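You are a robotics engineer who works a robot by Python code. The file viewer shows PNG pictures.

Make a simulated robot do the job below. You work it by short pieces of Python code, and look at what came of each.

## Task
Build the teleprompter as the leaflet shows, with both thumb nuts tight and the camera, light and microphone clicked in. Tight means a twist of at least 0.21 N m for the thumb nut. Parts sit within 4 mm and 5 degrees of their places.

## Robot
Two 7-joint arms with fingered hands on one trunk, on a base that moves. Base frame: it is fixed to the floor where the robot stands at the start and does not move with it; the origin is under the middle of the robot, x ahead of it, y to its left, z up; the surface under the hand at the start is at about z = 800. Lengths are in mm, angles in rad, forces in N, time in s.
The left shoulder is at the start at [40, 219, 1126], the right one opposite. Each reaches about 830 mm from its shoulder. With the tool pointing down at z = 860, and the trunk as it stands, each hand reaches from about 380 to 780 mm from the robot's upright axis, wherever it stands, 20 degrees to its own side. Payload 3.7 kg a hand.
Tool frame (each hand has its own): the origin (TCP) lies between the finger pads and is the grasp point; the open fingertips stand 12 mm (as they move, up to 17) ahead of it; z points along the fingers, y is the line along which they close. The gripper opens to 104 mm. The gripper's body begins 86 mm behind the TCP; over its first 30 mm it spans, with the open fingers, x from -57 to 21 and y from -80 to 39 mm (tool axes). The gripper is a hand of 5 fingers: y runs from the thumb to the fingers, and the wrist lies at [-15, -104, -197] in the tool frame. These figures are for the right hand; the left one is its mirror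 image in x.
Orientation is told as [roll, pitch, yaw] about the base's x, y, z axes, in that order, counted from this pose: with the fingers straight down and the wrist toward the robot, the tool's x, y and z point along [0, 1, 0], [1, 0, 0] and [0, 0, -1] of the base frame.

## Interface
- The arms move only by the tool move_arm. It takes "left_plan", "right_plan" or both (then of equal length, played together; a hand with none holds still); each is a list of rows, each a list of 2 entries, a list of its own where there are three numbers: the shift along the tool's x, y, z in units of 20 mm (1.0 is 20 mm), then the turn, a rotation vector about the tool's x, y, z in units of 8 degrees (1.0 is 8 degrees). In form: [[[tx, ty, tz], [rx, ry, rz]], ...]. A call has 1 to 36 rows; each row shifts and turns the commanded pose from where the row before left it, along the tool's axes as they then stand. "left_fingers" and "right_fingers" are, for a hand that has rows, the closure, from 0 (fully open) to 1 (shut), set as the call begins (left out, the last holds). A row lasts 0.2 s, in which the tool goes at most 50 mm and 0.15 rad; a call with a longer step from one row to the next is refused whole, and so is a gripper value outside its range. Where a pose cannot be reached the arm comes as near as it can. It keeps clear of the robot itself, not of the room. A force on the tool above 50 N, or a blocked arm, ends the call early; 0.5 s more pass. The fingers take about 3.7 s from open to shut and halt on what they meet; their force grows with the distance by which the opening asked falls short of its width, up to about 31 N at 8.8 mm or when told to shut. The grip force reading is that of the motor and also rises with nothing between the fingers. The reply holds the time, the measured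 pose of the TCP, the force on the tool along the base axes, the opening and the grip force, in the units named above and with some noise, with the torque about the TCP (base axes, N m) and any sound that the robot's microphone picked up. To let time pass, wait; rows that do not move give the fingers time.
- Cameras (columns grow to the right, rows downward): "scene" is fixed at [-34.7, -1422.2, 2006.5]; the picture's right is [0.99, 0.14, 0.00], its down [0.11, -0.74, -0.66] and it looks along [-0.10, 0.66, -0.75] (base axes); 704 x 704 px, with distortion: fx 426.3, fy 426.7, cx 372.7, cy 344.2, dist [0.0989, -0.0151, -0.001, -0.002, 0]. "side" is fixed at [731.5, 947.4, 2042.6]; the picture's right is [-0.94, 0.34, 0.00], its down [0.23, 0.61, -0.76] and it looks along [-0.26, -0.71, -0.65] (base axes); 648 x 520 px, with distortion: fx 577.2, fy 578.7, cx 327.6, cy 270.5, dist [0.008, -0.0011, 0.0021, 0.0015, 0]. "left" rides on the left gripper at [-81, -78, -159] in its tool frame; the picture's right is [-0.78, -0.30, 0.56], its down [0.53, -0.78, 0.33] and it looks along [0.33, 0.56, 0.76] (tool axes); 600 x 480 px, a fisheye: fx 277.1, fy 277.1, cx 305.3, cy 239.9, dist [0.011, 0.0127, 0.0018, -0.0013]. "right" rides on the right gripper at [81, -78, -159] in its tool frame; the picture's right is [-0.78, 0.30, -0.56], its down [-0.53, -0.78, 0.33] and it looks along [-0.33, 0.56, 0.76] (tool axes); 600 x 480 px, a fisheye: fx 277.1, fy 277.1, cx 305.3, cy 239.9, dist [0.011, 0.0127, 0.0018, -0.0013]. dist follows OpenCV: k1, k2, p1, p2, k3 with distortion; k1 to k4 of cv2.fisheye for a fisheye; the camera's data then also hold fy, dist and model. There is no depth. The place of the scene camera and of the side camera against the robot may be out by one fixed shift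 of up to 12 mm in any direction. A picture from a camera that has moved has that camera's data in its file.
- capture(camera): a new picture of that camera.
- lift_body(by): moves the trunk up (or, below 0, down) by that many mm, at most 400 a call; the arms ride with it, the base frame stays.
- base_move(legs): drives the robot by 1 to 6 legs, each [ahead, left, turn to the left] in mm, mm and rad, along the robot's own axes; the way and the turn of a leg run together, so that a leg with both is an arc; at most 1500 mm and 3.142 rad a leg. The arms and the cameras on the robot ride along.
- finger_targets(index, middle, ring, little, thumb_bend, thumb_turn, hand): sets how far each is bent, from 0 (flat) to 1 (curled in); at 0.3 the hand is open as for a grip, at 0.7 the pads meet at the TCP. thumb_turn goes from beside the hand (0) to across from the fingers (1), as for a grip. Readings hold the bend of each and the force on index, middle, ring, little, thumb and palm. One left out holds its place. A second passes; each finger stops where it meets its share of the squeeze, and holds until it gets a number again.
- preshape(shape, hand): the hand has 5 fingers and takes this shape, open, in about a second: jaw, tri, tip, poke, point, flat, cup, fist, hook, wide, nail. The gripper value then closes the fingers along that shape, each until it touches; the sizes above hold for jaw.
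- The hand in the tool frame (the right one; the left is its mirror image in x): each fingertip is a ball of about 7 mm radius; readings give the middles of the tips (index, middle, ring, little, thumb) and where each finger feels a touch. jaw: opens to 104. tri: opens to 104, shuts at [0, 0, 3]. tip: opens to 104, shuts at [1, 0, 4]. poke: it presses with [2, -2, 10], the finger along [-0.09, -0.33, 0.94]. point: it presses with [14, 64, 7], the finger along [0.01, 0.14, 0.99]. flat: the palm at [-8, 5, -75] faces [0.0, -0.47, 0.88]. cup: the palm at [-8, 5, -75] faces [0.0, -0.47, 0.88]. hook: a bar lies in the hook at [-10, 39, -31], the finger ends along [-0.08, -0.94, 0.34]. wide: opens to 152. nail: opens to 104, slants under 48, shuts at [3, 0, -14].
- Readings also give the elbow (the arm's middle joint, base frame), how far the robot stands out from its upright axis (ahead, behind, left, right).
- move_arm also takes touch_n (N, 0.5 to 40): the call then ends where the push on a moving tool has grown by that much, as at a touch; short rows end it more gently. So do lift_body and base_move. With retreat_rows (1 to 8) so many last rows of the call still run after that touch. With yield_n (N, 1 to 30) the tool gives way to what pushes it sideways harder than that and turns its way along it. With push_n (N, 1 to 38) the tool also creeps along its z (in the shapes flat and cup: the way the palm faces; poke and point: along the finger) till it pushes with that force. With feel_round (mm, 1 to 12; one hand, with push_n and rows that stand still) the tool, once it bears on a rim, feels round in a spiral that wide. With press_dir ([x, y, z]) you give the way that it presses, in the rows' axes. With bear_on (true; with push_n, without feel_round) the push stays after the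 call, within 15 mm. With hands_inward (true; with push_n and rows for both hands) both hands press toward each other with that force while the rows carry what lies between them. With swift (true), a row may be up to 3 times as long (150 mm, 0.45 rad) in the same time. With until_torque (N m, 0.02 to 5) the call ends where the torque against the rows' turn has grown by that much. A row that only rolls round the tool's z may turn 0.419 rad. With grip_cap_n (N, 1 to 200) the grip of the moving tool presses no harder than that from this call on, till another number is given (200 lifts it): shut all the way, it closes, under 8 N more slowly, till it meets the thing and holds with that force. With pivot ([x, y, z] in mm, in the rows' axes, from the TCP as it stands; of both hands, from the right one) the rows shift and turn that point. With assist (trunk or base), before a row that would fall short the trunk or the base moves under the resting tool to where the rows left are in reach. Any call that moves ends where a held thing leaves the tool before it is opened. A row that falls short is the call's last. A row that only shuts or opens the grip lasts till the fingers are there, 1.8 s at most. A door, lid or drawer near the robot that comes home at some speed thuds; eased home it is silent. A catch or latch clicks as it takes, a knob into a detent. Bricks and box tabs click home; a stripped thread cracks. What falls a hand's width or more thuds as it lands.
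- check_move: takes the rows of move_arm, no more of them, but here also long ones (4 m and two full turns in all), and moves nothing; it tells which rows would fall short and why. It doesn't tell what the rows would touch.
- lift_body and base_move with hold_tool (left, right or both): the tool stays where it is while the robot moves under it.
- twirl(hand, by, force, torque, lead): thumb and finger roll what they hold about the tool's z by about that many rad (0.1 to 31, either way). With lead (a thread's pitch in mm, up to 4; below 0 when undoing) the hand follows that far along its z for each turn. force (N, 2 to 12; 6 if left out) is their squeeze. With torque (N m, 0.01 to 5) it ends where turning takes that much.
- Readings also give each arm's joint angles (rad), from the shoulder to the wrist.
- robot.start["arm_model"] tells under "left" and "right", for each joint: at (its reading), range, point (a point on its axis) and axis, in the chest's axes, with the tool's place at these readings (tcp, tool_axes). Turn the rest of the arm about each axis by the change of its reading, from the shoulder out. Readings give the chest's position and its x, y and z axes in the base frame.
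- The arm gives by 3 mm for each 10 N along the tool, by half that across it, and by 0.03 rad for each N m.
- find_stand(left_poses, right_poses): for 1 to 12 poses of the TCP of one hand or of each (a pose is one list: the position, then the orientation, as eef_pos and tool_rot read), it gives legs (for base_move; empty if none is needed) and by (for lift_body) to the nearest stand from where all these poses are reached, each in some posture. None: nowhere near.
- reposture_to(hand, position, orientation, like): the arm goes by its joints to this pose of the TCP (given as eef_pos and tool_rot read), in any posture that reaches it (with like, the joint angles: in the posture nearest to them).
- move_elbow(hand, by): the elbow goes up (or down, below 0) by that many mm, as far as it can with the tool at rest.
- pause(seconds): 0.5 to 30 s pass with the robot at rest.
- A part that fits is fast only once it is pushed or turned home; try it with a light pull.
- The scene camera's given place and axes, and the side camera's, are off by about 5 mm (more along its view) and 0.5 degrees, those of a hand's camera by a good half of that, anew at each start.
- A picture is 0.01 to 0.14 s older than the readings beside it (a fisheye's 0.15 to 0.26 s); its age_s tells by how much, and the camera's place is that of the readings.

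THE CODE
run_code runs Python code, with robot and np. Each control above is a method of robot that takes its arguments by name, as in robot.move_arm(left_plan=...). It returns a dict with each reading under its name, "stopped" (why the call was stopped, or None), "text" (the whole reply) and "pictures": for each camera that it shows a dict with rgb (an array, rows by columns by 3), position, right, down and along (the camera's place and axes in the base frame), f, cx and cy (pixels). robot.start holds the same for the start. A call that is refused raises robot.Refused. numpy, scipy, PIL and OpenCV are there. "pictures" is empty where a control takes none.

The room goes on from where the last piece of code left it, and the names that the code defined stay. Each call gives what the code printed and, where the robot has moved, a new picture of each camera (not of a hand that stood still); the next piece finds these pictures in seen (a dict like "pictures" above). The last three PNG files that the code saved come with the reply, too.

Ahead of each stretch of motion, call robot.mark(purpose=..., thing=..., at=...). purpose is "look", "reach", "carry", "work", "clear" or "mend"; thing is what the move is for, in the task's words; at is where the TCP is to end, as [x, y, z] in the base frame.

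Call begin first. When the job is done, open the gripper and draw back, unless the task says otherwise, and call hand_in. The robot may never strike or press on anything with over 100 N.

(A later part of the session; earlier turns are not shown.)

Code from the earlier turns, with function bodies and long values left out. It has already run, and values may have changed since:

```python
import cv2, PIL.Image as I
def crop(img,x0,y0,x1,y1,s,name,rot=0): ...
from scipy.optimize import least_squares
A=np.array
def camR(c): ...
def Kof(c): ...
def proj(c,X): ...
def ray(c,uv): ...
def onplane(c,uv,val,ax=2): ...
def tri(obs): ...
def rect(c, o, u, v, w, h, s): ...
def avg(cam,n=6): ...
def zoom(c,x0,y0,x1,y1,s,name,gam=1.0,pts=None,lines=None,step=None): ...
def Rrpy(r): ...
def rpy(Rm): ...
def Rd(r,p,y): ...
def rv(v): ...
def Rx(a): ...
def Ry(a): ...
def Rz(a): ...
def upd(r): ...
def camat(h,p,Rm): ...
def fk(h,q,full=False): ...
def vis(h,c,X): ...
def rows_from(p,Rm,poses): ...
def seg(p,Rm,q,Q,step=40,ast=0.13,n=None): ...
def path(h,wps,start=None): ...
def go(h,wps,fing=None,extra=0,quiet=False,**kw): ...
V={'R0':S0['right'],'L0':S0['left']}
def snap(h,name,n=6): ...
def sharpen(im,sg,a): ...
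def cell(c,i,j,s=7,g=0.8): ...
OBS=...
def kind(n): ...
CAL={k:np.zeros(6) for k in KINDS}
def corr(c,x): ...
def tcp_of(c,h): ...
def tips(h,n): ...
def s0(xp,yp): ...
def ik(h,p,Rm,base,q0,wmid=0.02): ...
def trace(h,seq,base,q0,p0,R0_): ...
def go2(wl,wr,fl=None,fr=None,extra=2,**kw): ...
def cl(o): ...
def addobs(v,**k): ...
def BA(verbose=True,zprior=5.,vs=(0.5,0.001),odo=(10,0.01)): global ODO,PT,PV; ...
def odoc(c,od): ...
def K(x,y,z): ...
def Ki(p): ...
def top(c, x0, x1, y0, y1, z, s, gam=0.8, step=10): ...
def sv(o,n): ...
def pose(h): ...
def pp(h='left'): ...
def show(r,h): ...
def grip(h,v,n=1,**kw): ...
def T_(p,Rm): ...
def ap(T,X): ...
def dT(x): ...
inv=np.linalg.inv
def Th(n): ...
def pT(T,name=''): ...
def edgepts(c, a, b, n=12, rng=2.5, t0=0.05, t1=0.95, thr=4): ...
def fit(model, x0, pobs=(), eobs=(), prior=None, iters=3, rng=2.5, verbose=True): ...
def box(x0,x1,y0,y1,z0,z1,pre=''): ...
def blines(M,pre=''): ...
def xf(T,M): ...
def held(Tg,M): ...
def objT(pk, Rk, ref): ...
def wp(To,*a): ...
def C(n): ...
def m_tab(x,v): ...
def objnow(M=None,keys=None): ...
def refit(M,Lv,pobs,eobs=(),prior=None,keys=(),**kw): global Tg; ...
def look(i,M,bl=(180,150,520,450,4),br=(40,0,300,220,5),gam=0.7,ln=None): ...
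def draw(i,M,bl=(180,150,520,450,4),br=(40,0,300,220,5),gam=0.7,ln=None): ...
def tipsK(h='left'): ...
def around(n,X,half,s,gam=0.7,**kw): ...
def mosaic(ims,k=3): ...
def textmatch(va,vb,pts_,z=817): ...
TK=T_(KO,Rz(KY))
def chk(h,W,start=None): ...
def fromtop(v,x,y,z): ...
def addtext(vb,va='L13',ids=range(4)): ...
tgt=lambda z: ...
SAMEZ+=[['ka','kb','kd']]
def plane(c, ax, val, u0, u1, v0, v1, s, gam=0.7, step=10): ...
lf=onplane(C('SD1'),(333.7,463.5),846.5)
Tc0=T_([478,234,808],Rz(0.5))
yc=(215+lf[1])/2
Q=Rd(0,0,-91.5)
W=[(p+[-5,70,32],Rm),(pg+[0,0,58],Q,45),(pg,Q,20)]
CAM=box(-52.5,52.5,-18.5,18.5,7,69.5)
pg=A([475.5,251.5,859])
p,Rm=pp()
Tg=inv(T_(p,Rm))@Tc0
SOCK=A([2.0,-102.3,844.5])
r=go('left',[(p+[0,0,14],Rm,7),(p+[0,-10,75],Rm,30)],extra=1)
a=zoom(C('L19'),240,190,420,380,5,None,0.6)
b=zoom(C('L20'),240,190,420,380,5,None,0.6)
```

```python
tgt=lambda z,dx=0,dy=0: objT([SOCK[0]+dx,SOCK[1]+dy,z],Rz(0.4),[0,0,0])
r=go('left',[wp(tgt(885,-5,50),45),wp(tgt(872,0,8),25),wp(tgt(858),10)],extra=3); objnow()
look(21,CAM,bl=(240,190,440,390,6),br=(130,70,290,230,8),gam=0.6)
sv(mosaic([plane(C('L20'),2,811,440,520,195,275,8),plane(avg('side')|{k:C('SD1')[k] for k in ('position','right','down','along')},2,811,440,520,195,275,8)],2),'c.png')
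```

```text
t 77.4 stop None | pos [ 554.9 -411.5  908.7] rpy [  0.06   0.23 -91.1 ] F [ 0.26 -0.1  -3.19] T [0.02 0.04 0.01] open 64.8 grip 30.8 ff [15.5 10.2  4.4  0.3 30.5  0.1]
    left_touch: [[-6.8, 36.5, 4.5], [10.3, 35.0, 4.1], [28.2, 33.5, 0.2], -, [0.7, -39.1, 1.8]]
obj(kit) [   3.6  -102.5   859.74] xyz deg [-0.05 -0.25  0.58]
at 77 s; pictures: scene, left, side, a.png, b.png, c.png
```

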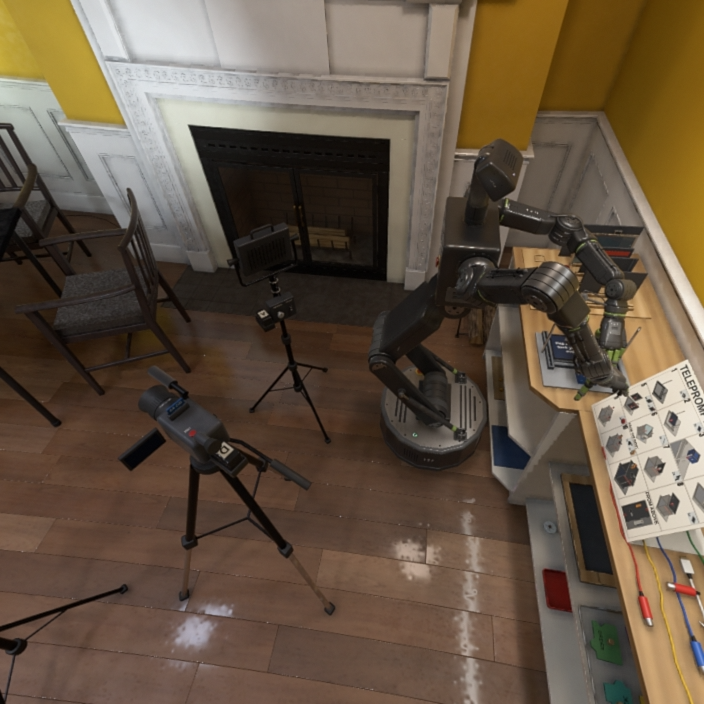

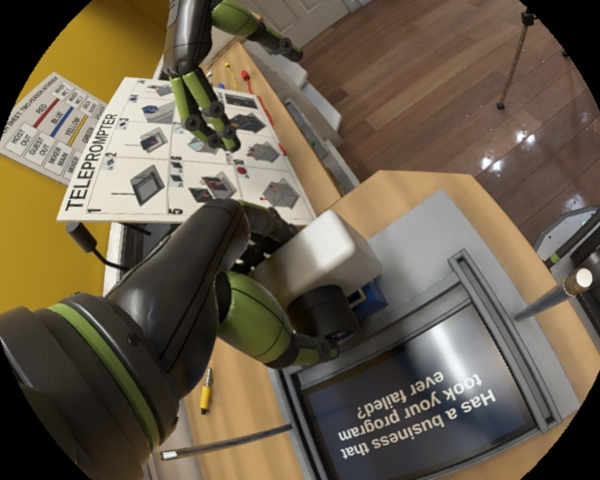

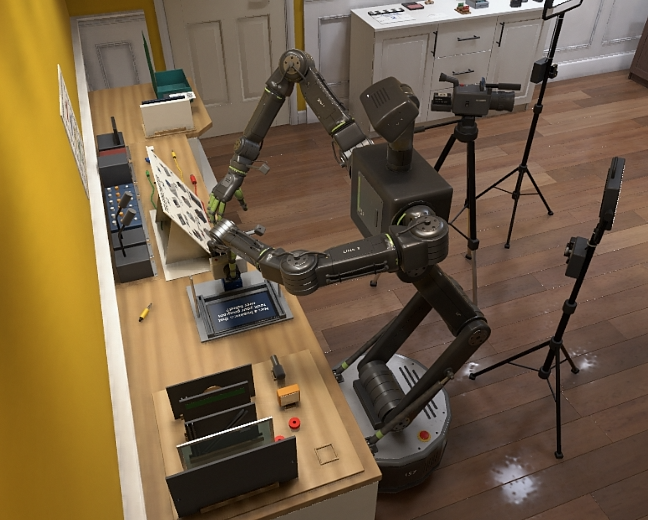

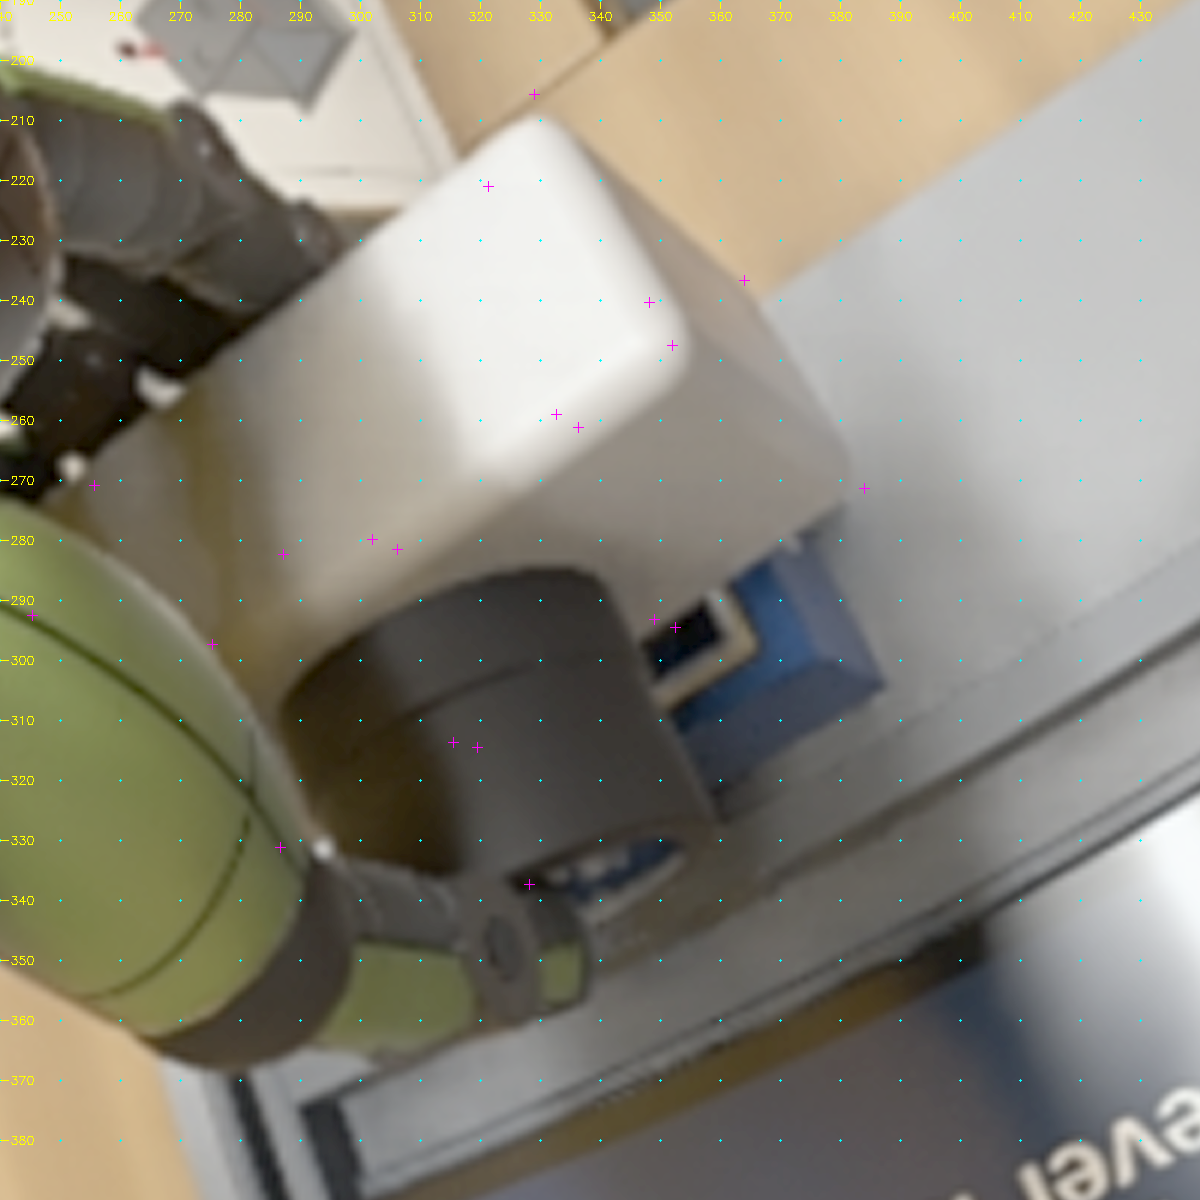

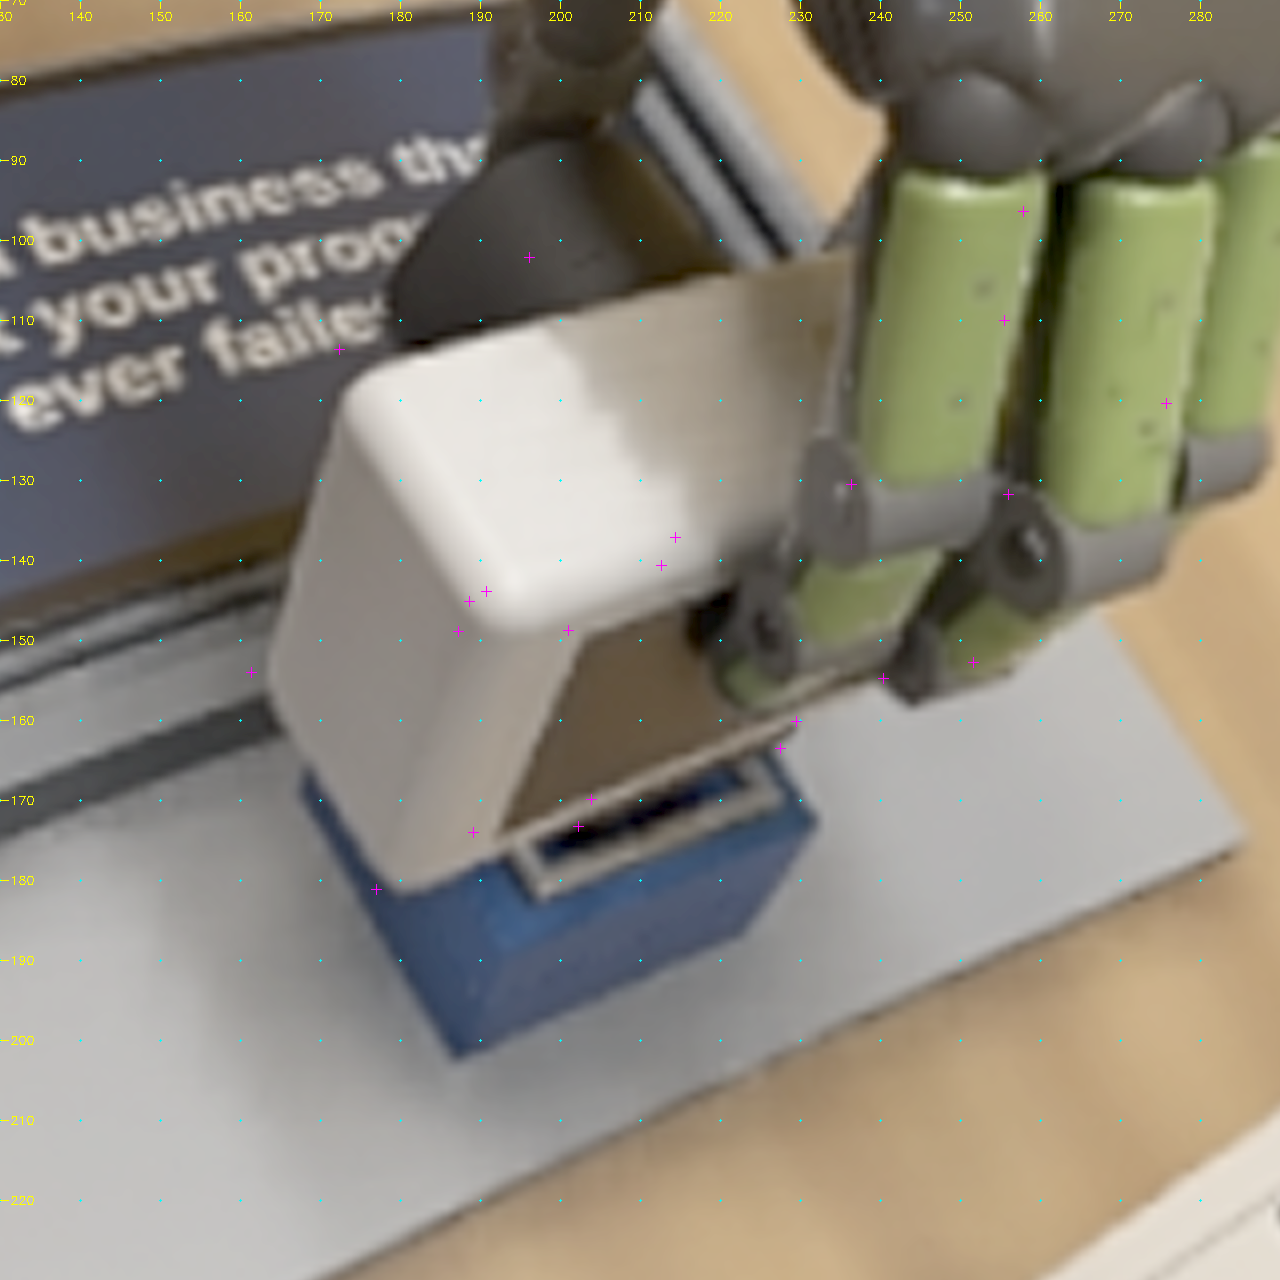

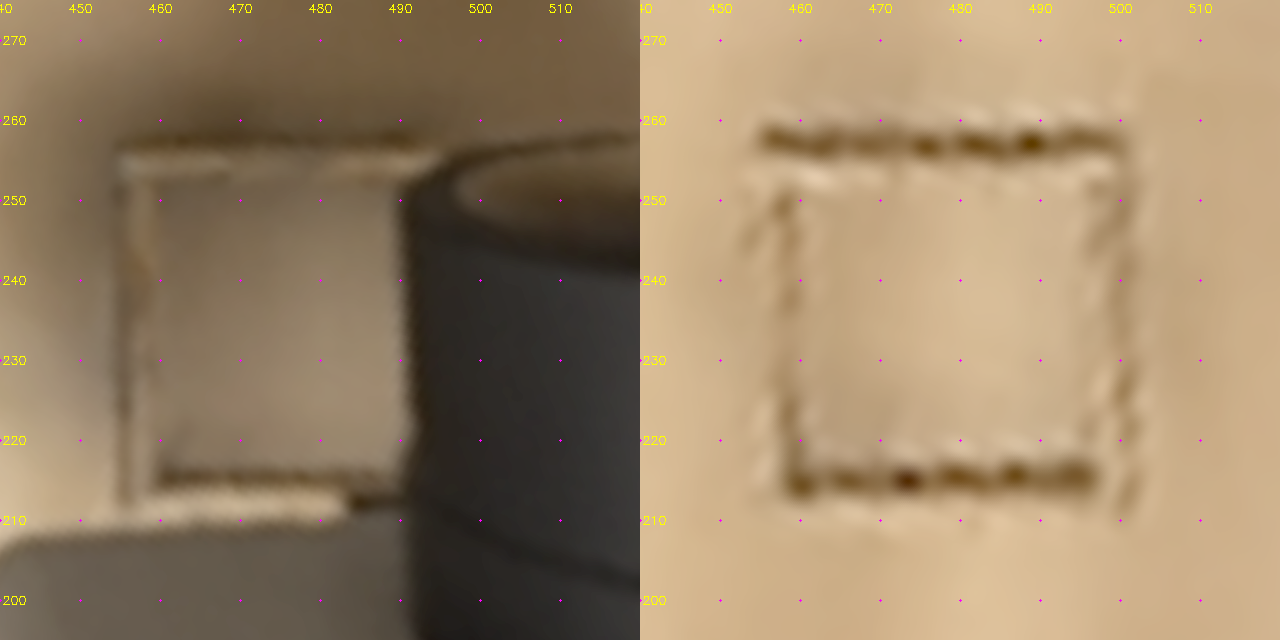

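```python
def register(v,obs,sig=(1.0,0.002)):
    def f(x):
        c=corr(V[v],CAL[kind(v)]+x); return np.r_[np.concatenate([(proj(c,PT[n] if isinstance(n,str) else n)[0]-u)/0.4 for n,u in obs]),x[:3]/sig[0],x[3:]/sig[1]]
    s=least_squares(f,np.zeros(6),x_scale='jac',loss='soft_l1',f_scale=2); PV[v]=s.x; print('reg',v,camR(V[v])@s.x[:3],np.degrees(camR(V[v])@s.x[3:]),(s.fun[:-6]*0.4).round(1))
addtext('L21'); ob=[('tx%d'%i,OBS['tx%d'%i]['L21']) for i in range(4) if 'L21' in OBS['tx%d'%i]]+[('ka',(363.3,297.3))]
register('L21',ob)
# rounded box silhouettes: rays pass at distance r from the inner box's edges
rr=5.0; IN=box(-52.5+rr,52.5-rr,-18.5+rr,18.5-rr,7+rr,69.5-rr)
sil=[('L21','--+','+-+',[(320,213.3),(300,230.5),(280,247.3)]),('L21','--+','---',[(342,217.3),(358,232.3)]),('L21','---','-+-',[(368,243.5),(378,259)]),('L21','-+-','++-',[(372,279.3),(355,290.7)]),
('R21','-++','+++',[(185,113),(205,108),(228,102.7)]),('R21','-++','-+-',[(170,128),(165.5,145)]),('R21','-+-','---',[(168,165),(175,176.5)]),('R21','---','+--',[(188,178.8),(220,165.5)])]
To=Th('L21')@Tg
def f(x):
    T=To@dT(x); r=[]
    for v,a,b,us in sil:
        c=C(v); pa,pb=ap(T,IN[a]),ap(T,IN[b])
        for d in ray(c,us):
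            n=np.cross(d,pb-pa); n/=np.linalg.norm(n); r.append((abs((pa-c['position'])@n)-rr-x[6])/0.4)
    for k,u in (('sc3',(191.7,174.5)),('sc4',(202.5,149.5))): r+=list((proj(C('R21'),ap(T,CAM[k]))[0]-u)/0.7)
    return np.r_[r,x[:3]/2,x[3:6]/0.02,x[6]/1]
s=least_squares(f,np.zeros(7)); print(s.x,s.fun.round(1)); pT(inv(TK)@To@dT(s.x))
```

```text
0 0.91 -1.0 1.6 | 1 0.95 -0.6 1.8 | 2 0.98 -0.8 1.6 | 3 0.98 -0.8 1.6 | reg L21 [ 0.88 -1.2   0.3 ] [-0.07 -0.03 -0.02] [-0.2  0.1  0.2 -0.1 -0.   0.1  0.   0.1 -0.2 -0.3]
[ 1.19 -1.1  -0.98 -0.01  0.    0.02  1.57] [ 2.   0.1 -1.3  0.1 -1.4 -1.4 -0.7 -0.3 -0.4 -0.2 -0.5 -0.3  1.3  1.2  0.7  1.   0.   0.8 -0.7  1.2  0.8  0.6  0.6 -0.5 -0.5 -0.5  0.   1.2  1.6]
 [   4.81 -103.59  858.77] xyz deg [-0.68 -0.22  1.95]
at 77 s; pictures: none, as the robot has not moved
```

```python
Tg=Tg@dT(s.x)
r=go('left',[wp(tgt(853.5),3)],extra=2); objnow()
r=go('left',[wp(tgt(851.5),3),wp(tgt(841),2)],touch_n=5); objnow()
look(22,CAM,bl=(240,190,440,390,6),br=(130,70,290,230,8),gam=0.6)
```

```text
t 78.3 stop None | pos [ 553.1 -411.2  904.6] rpy [ -0.52   0.86 -92.82] F [ 0.27 -0.03 -3.08] T [0.02 0.04 0.02] open 64.8 grip 30.9 ff [15.9 10.5  3.9  0.2 30.4  0.1]
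    left_touch: [[-6.2, 36.0, 4.1], [11.5, 35.7, 5.2], [28.4, 33.9, 0.5], -, [0.3, -39.2, 2.7]]
obj(kit) [  -0.04 -101.35  852.72] xyz deg [0.07 0.34 0.38]
t 80.2 stop stopped in row 7 (left hand): the force on the tool changed by as much as was asked; the commanded pose now lies on the row's line, as far along as the tool got | pos [ 555.4 -412.9  898.6] rpy [ -0.17   0.92 -92.88] F [ 0.1 -2.2 -2.5] T [-0.09  0.   -0.05] open 64.8 grip 31.4 ff [17.2 10.6  4.   0.  29.8  0.1]
    left_touch: [[-5.8, 36.6, 4.0], [11.5, 34.4, 3.9], [28.1, 33.9, 0.6], -, [-0.2, -38.2, 2.5]]
    stopped in row 7 (left hand): the force on the tool changed by as much as was asked; the commanded pose now lies on the row's line, as far along as the tool got
obj(kit) [   3.41 -103.5   846.61] xyz deg [-0.21 -0.04  0.29]
at 80 s; pictures: scene, left, side, a.png, b.png
```

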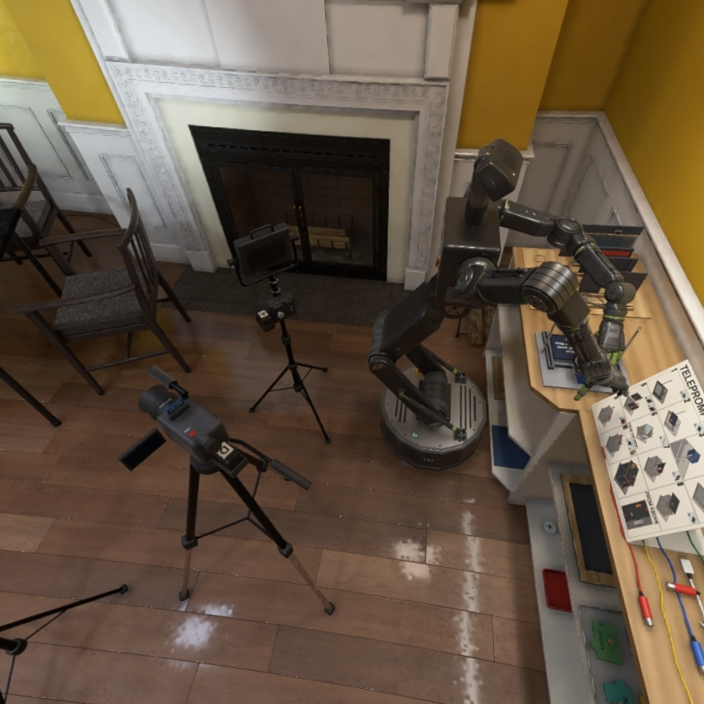

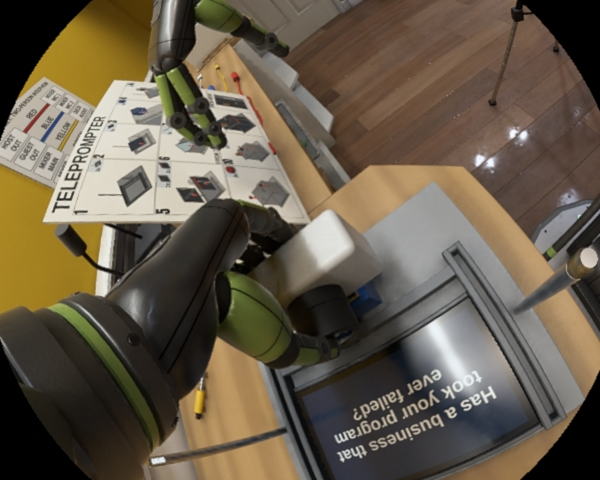

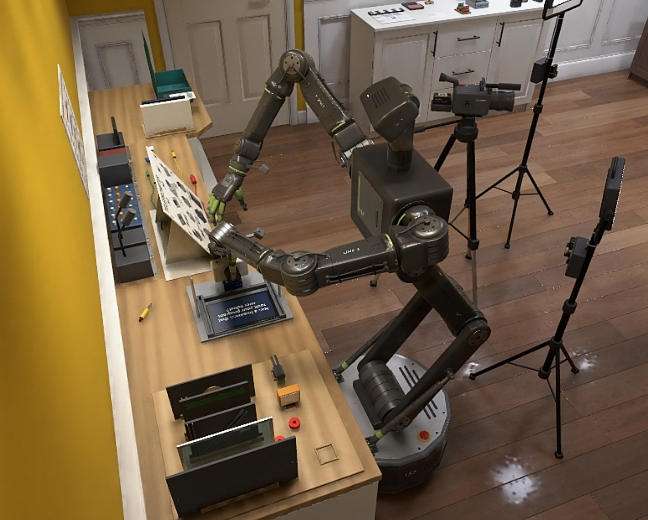

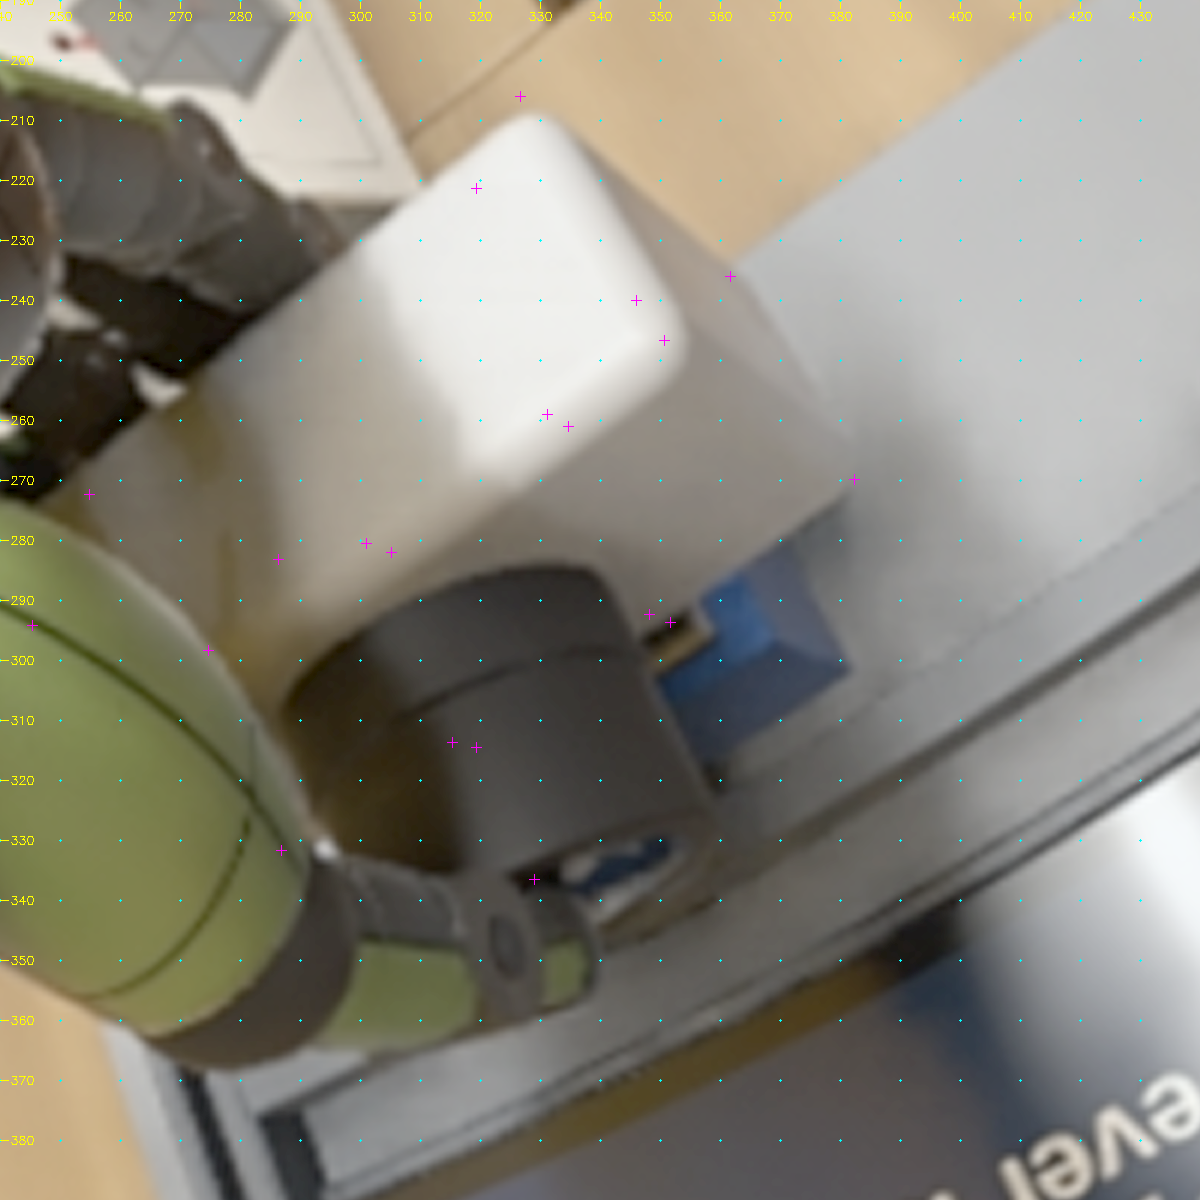

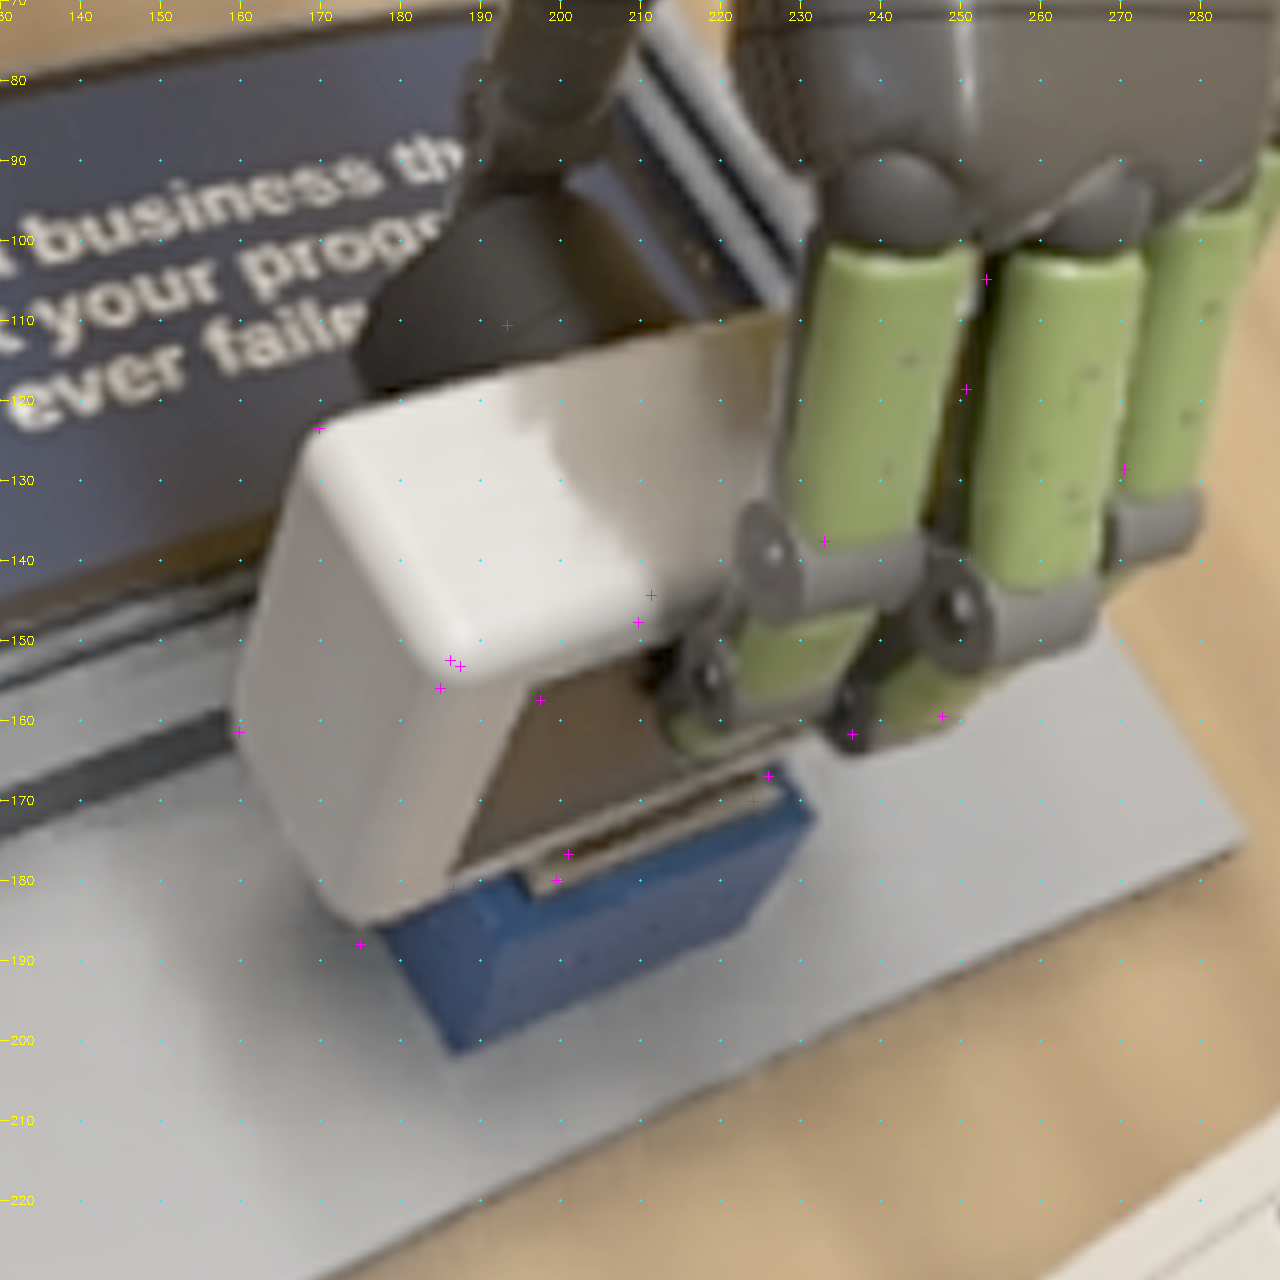

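```python
p,Rm=pose('left')
robot.mark(purpose='work',thing='camera',at=list(p-[0,0,4]))
r=go('left',[(p+[0,-0.5,-1],Rm,2),(p+[0,-0.5,-11],Rm,1.5)],touch_n=22); objnow(); print(r['left_fingertips'])
look(23,CAM,bl=(240,190,440,390,6),br=(130,70,290,230,8),gam=0.6)
```

```text
t 82.1 stop None | pos [ 556.  -412.7  896.1] rpy [  0.     0.4  -93.05] F [-3.   1.9 14.8] T [-0.01 -0.02 -0.05] open 63.9 grip 31.0 ff [15.5 10.   3.4  0.  30.8  0. ]
    left_touch: [[-5.7, 35.5, 3.8], [10.4, 35.2, 4.3], [28.8, 32.2, 0.3], -, [-1.5, -39.0, 2.6]]
    heard: snap
obj(kit) [   3.69 -104.07  845.49] xyz deg [-0.48 -0.2   0.24]
[[-6.5, 40.3, 4.1], [11.3, 38.9, 4.3], [27.3, 37.8, 0.9], [41.9, 40.7, -12.3], [-1.3, -43.6, 2.9]]
at 82 s; pictures: scene, side, a.png, b.png
```

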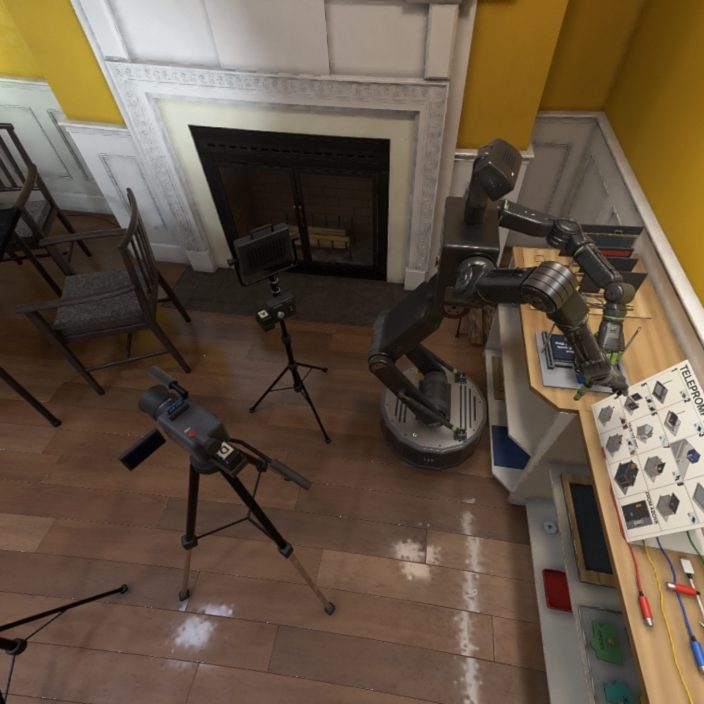

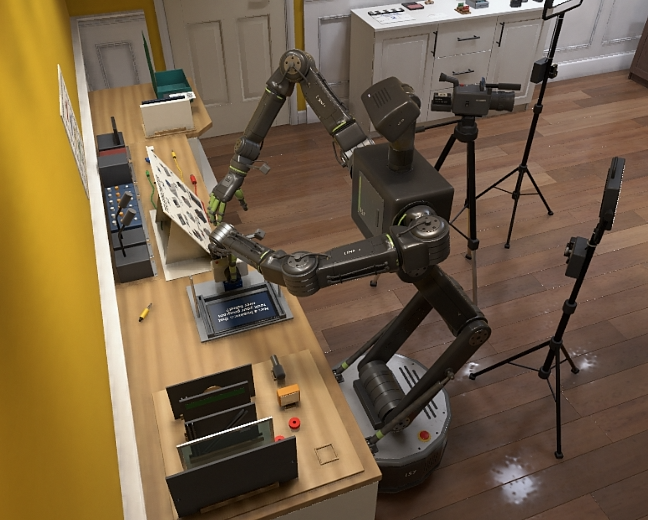

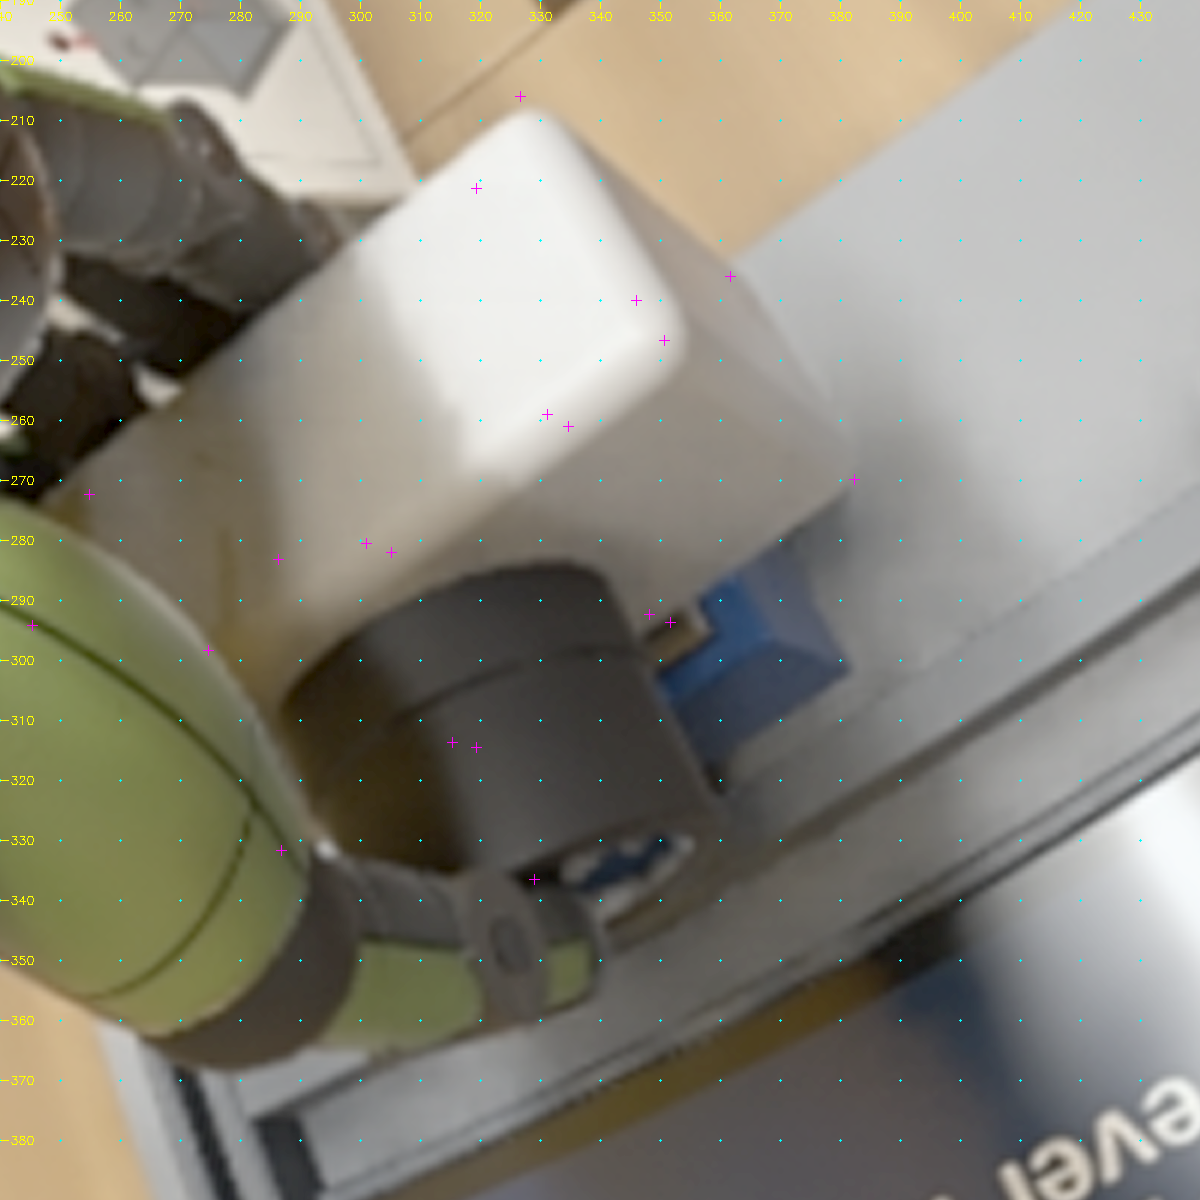

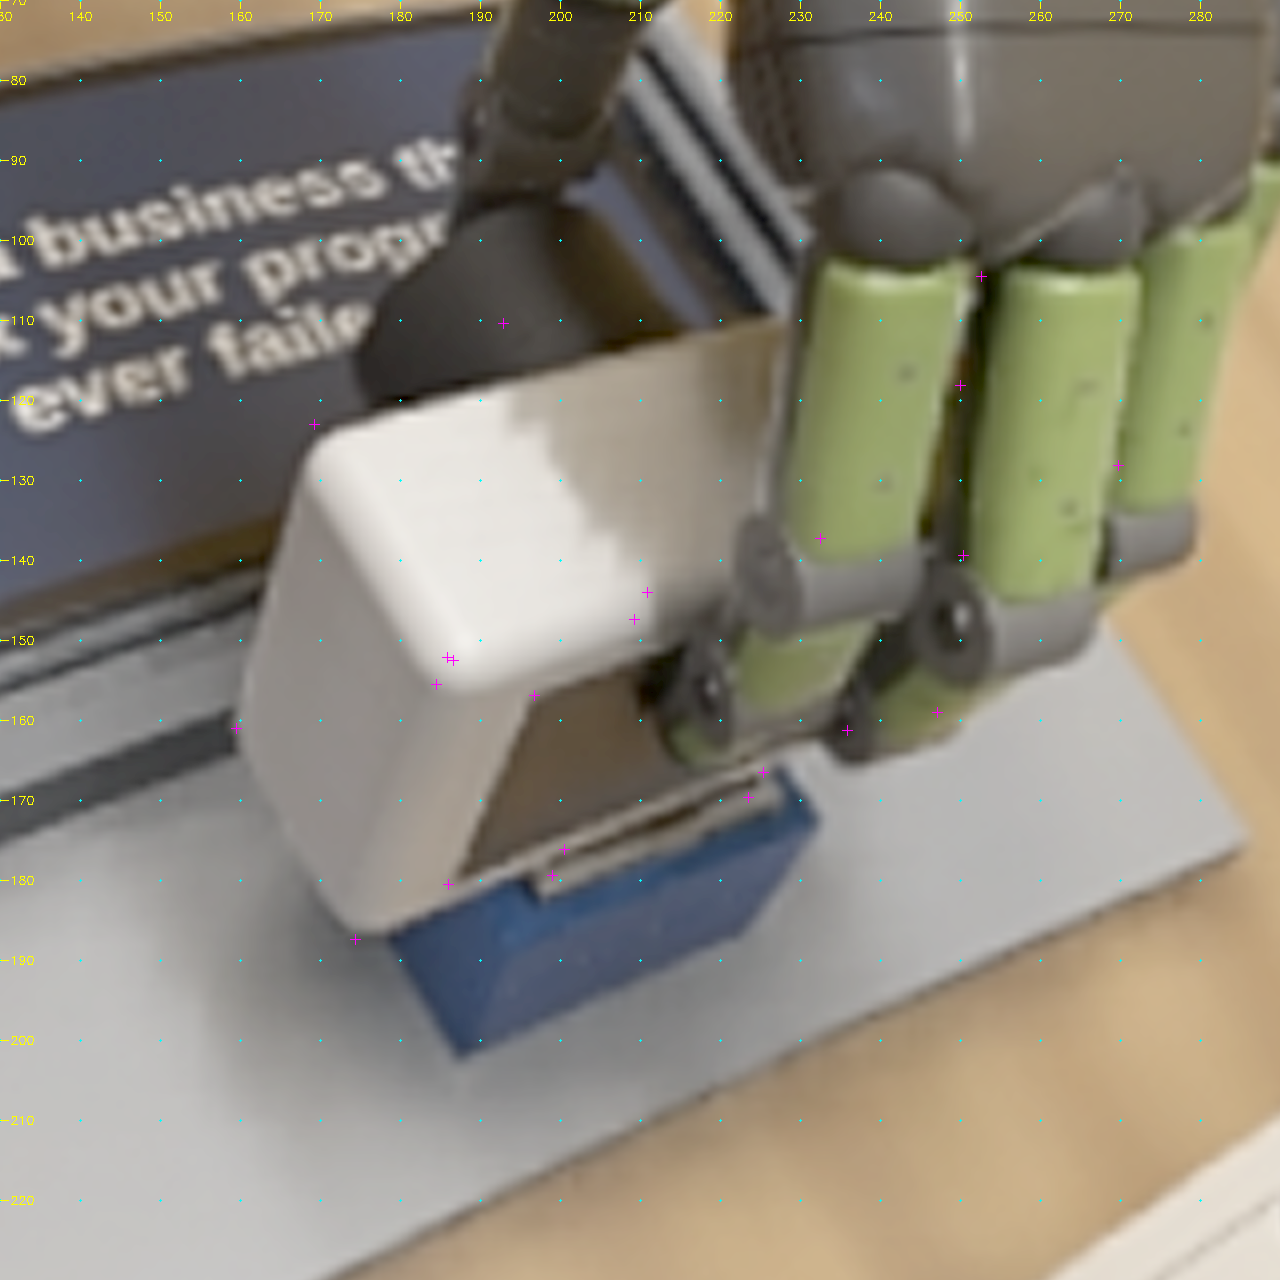

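```python
p,Rm=pose('left')
r=go('left',[(p+[0,0,10],Rm,2.5)],extra=3); objnow()
```

```text
t 83.6 stop None | pos [ 555.3 -412.8  896.3] rpy [ -0.06   0.57 -92.93] F [ 0.   -1.06 -1.65] T [-0.12  0.02 -0.02] open 63.9 grip 31.0 ff [16.8 10.   4.1  0.  29.7  0.1]
    left_touch: [[-6.1, 36.0, 3.5], [11.2, 34.9, 4.1], [26.6, 32.9, 1.1], -, [-0.2, -39.3, 2.8]]
obj(kit) [   3.05 -104.21  845.01] xyz deg [-0.33 -0.04  0.32]
at 84 s; pictures: scene, side
```

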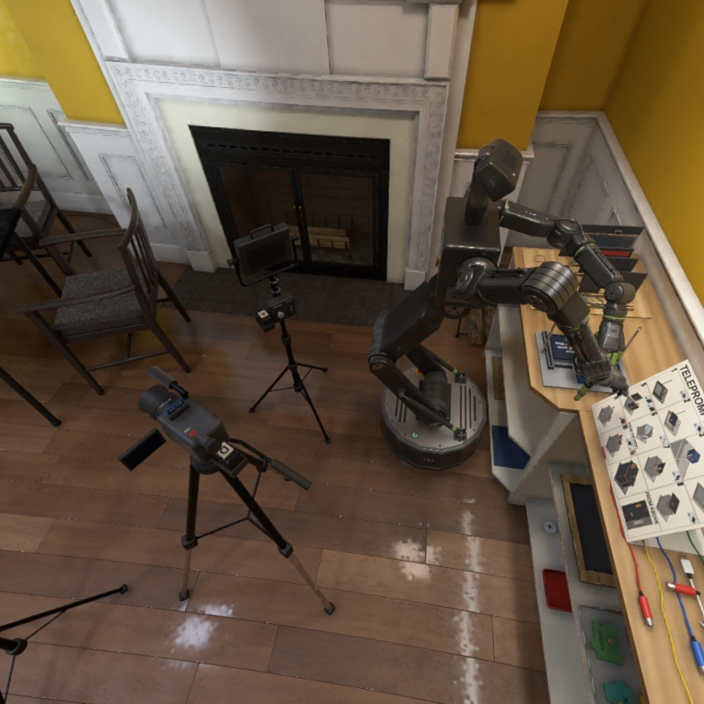

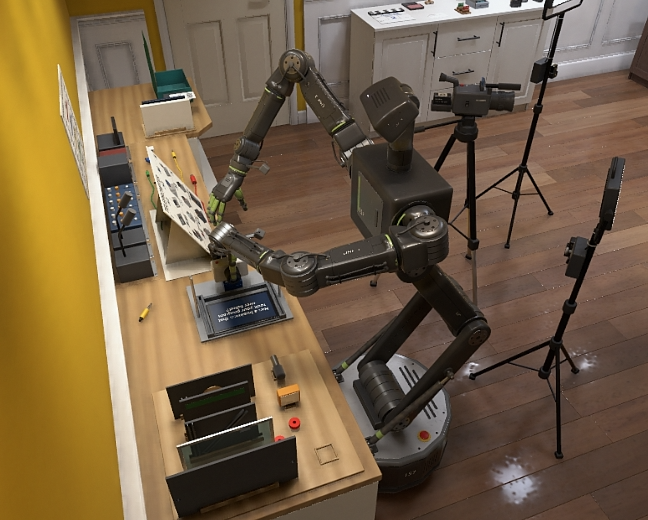

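```python
p,Rm=pose('left')
r=go('left',[(p+[0,0,3.2],Rm,2)],extra=3); objnow()
fz=r['left_mean force'][2]
if fz<-4.2:
    p,Rm=pose('left'); r=go('left',[(p+[0,0,-4.5],Rm,2.5)],extra=1); objnow()
    robot.mark(purpose='clear',thing='camera',at=list(p+[0,20,60]))
    r=grip('left',cl(90),1)
# side panels in their racks
sv(mosaic([plane(C('SD1'),1,141,600,800,795,965,4.5,0.5),plane(C('L4'),1,72,600,800,795,965,4.5,0.5),plane(C('R0'),1,69,600,800,795,965,4.5,0.5),plane(C('L3'),1,69,600,800,795,965,4.5,0.5)],2),'a.png')
sv(mosaic([plane(C(v),2,952,600,800,55,160,4.5,0.5) for v in ['L3','L4','L0','R0']],2),'b.png')
```

```text
t 84.7 stop None | pos [ 555.5 -412.2  898.8] rpy [ -0.06   0.57 -92.93] F [ 0.03 -2.04 -6.26] T [-0.1   0.08 -0.05] open 63.8 grip 31.2 ff [17.4  9.7  4.3  0.1 29.3  0. ]
    left_touch: [[-6.2, 35.8, 3.8], [11.3, 34.8, 4.0], [27.1, 32.6, -0.9], -, [0.7, -38.3, 2.4]]
obj(kit) [   2.61 -103.72  848.28] xyz deg [-0.25 -0.04  0.24]
t 85.4 stop None | pos [ 555.2 -413.4  896.8] rpy [ -0.06   0.52 -92.93] F [-0.3 -2.8 -3.1] T [-0.08  0.05 -0.04] open 63.8 grip 31.2 ff [17.6  9.8  4.4  0.1 29.5  0.1]
    left_touch: [[-5.5, 36.1, 3.5], [11.5, 34.8, 4.7], [26.9, 34.0, 0.1], -, [0.1, -38.4, 2.2]]
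obj(kit) [   2.99 -103.68  845.73] xyz deg [-0.45 -0.12  0.28]
t 86.5 stop None | pos [ 555.4 -411.9  895.5] rpy [ -0.06   0.86 -92.82] F [-0.11 -0.97 -0.26] T [ 0.03  0.02 -0.03] open 92.2 grip 0.1 ff [0.  0.  0.1 0.  0.  0.1]
at 87 s; pictures: scene, left, side, a.png, b.png
```

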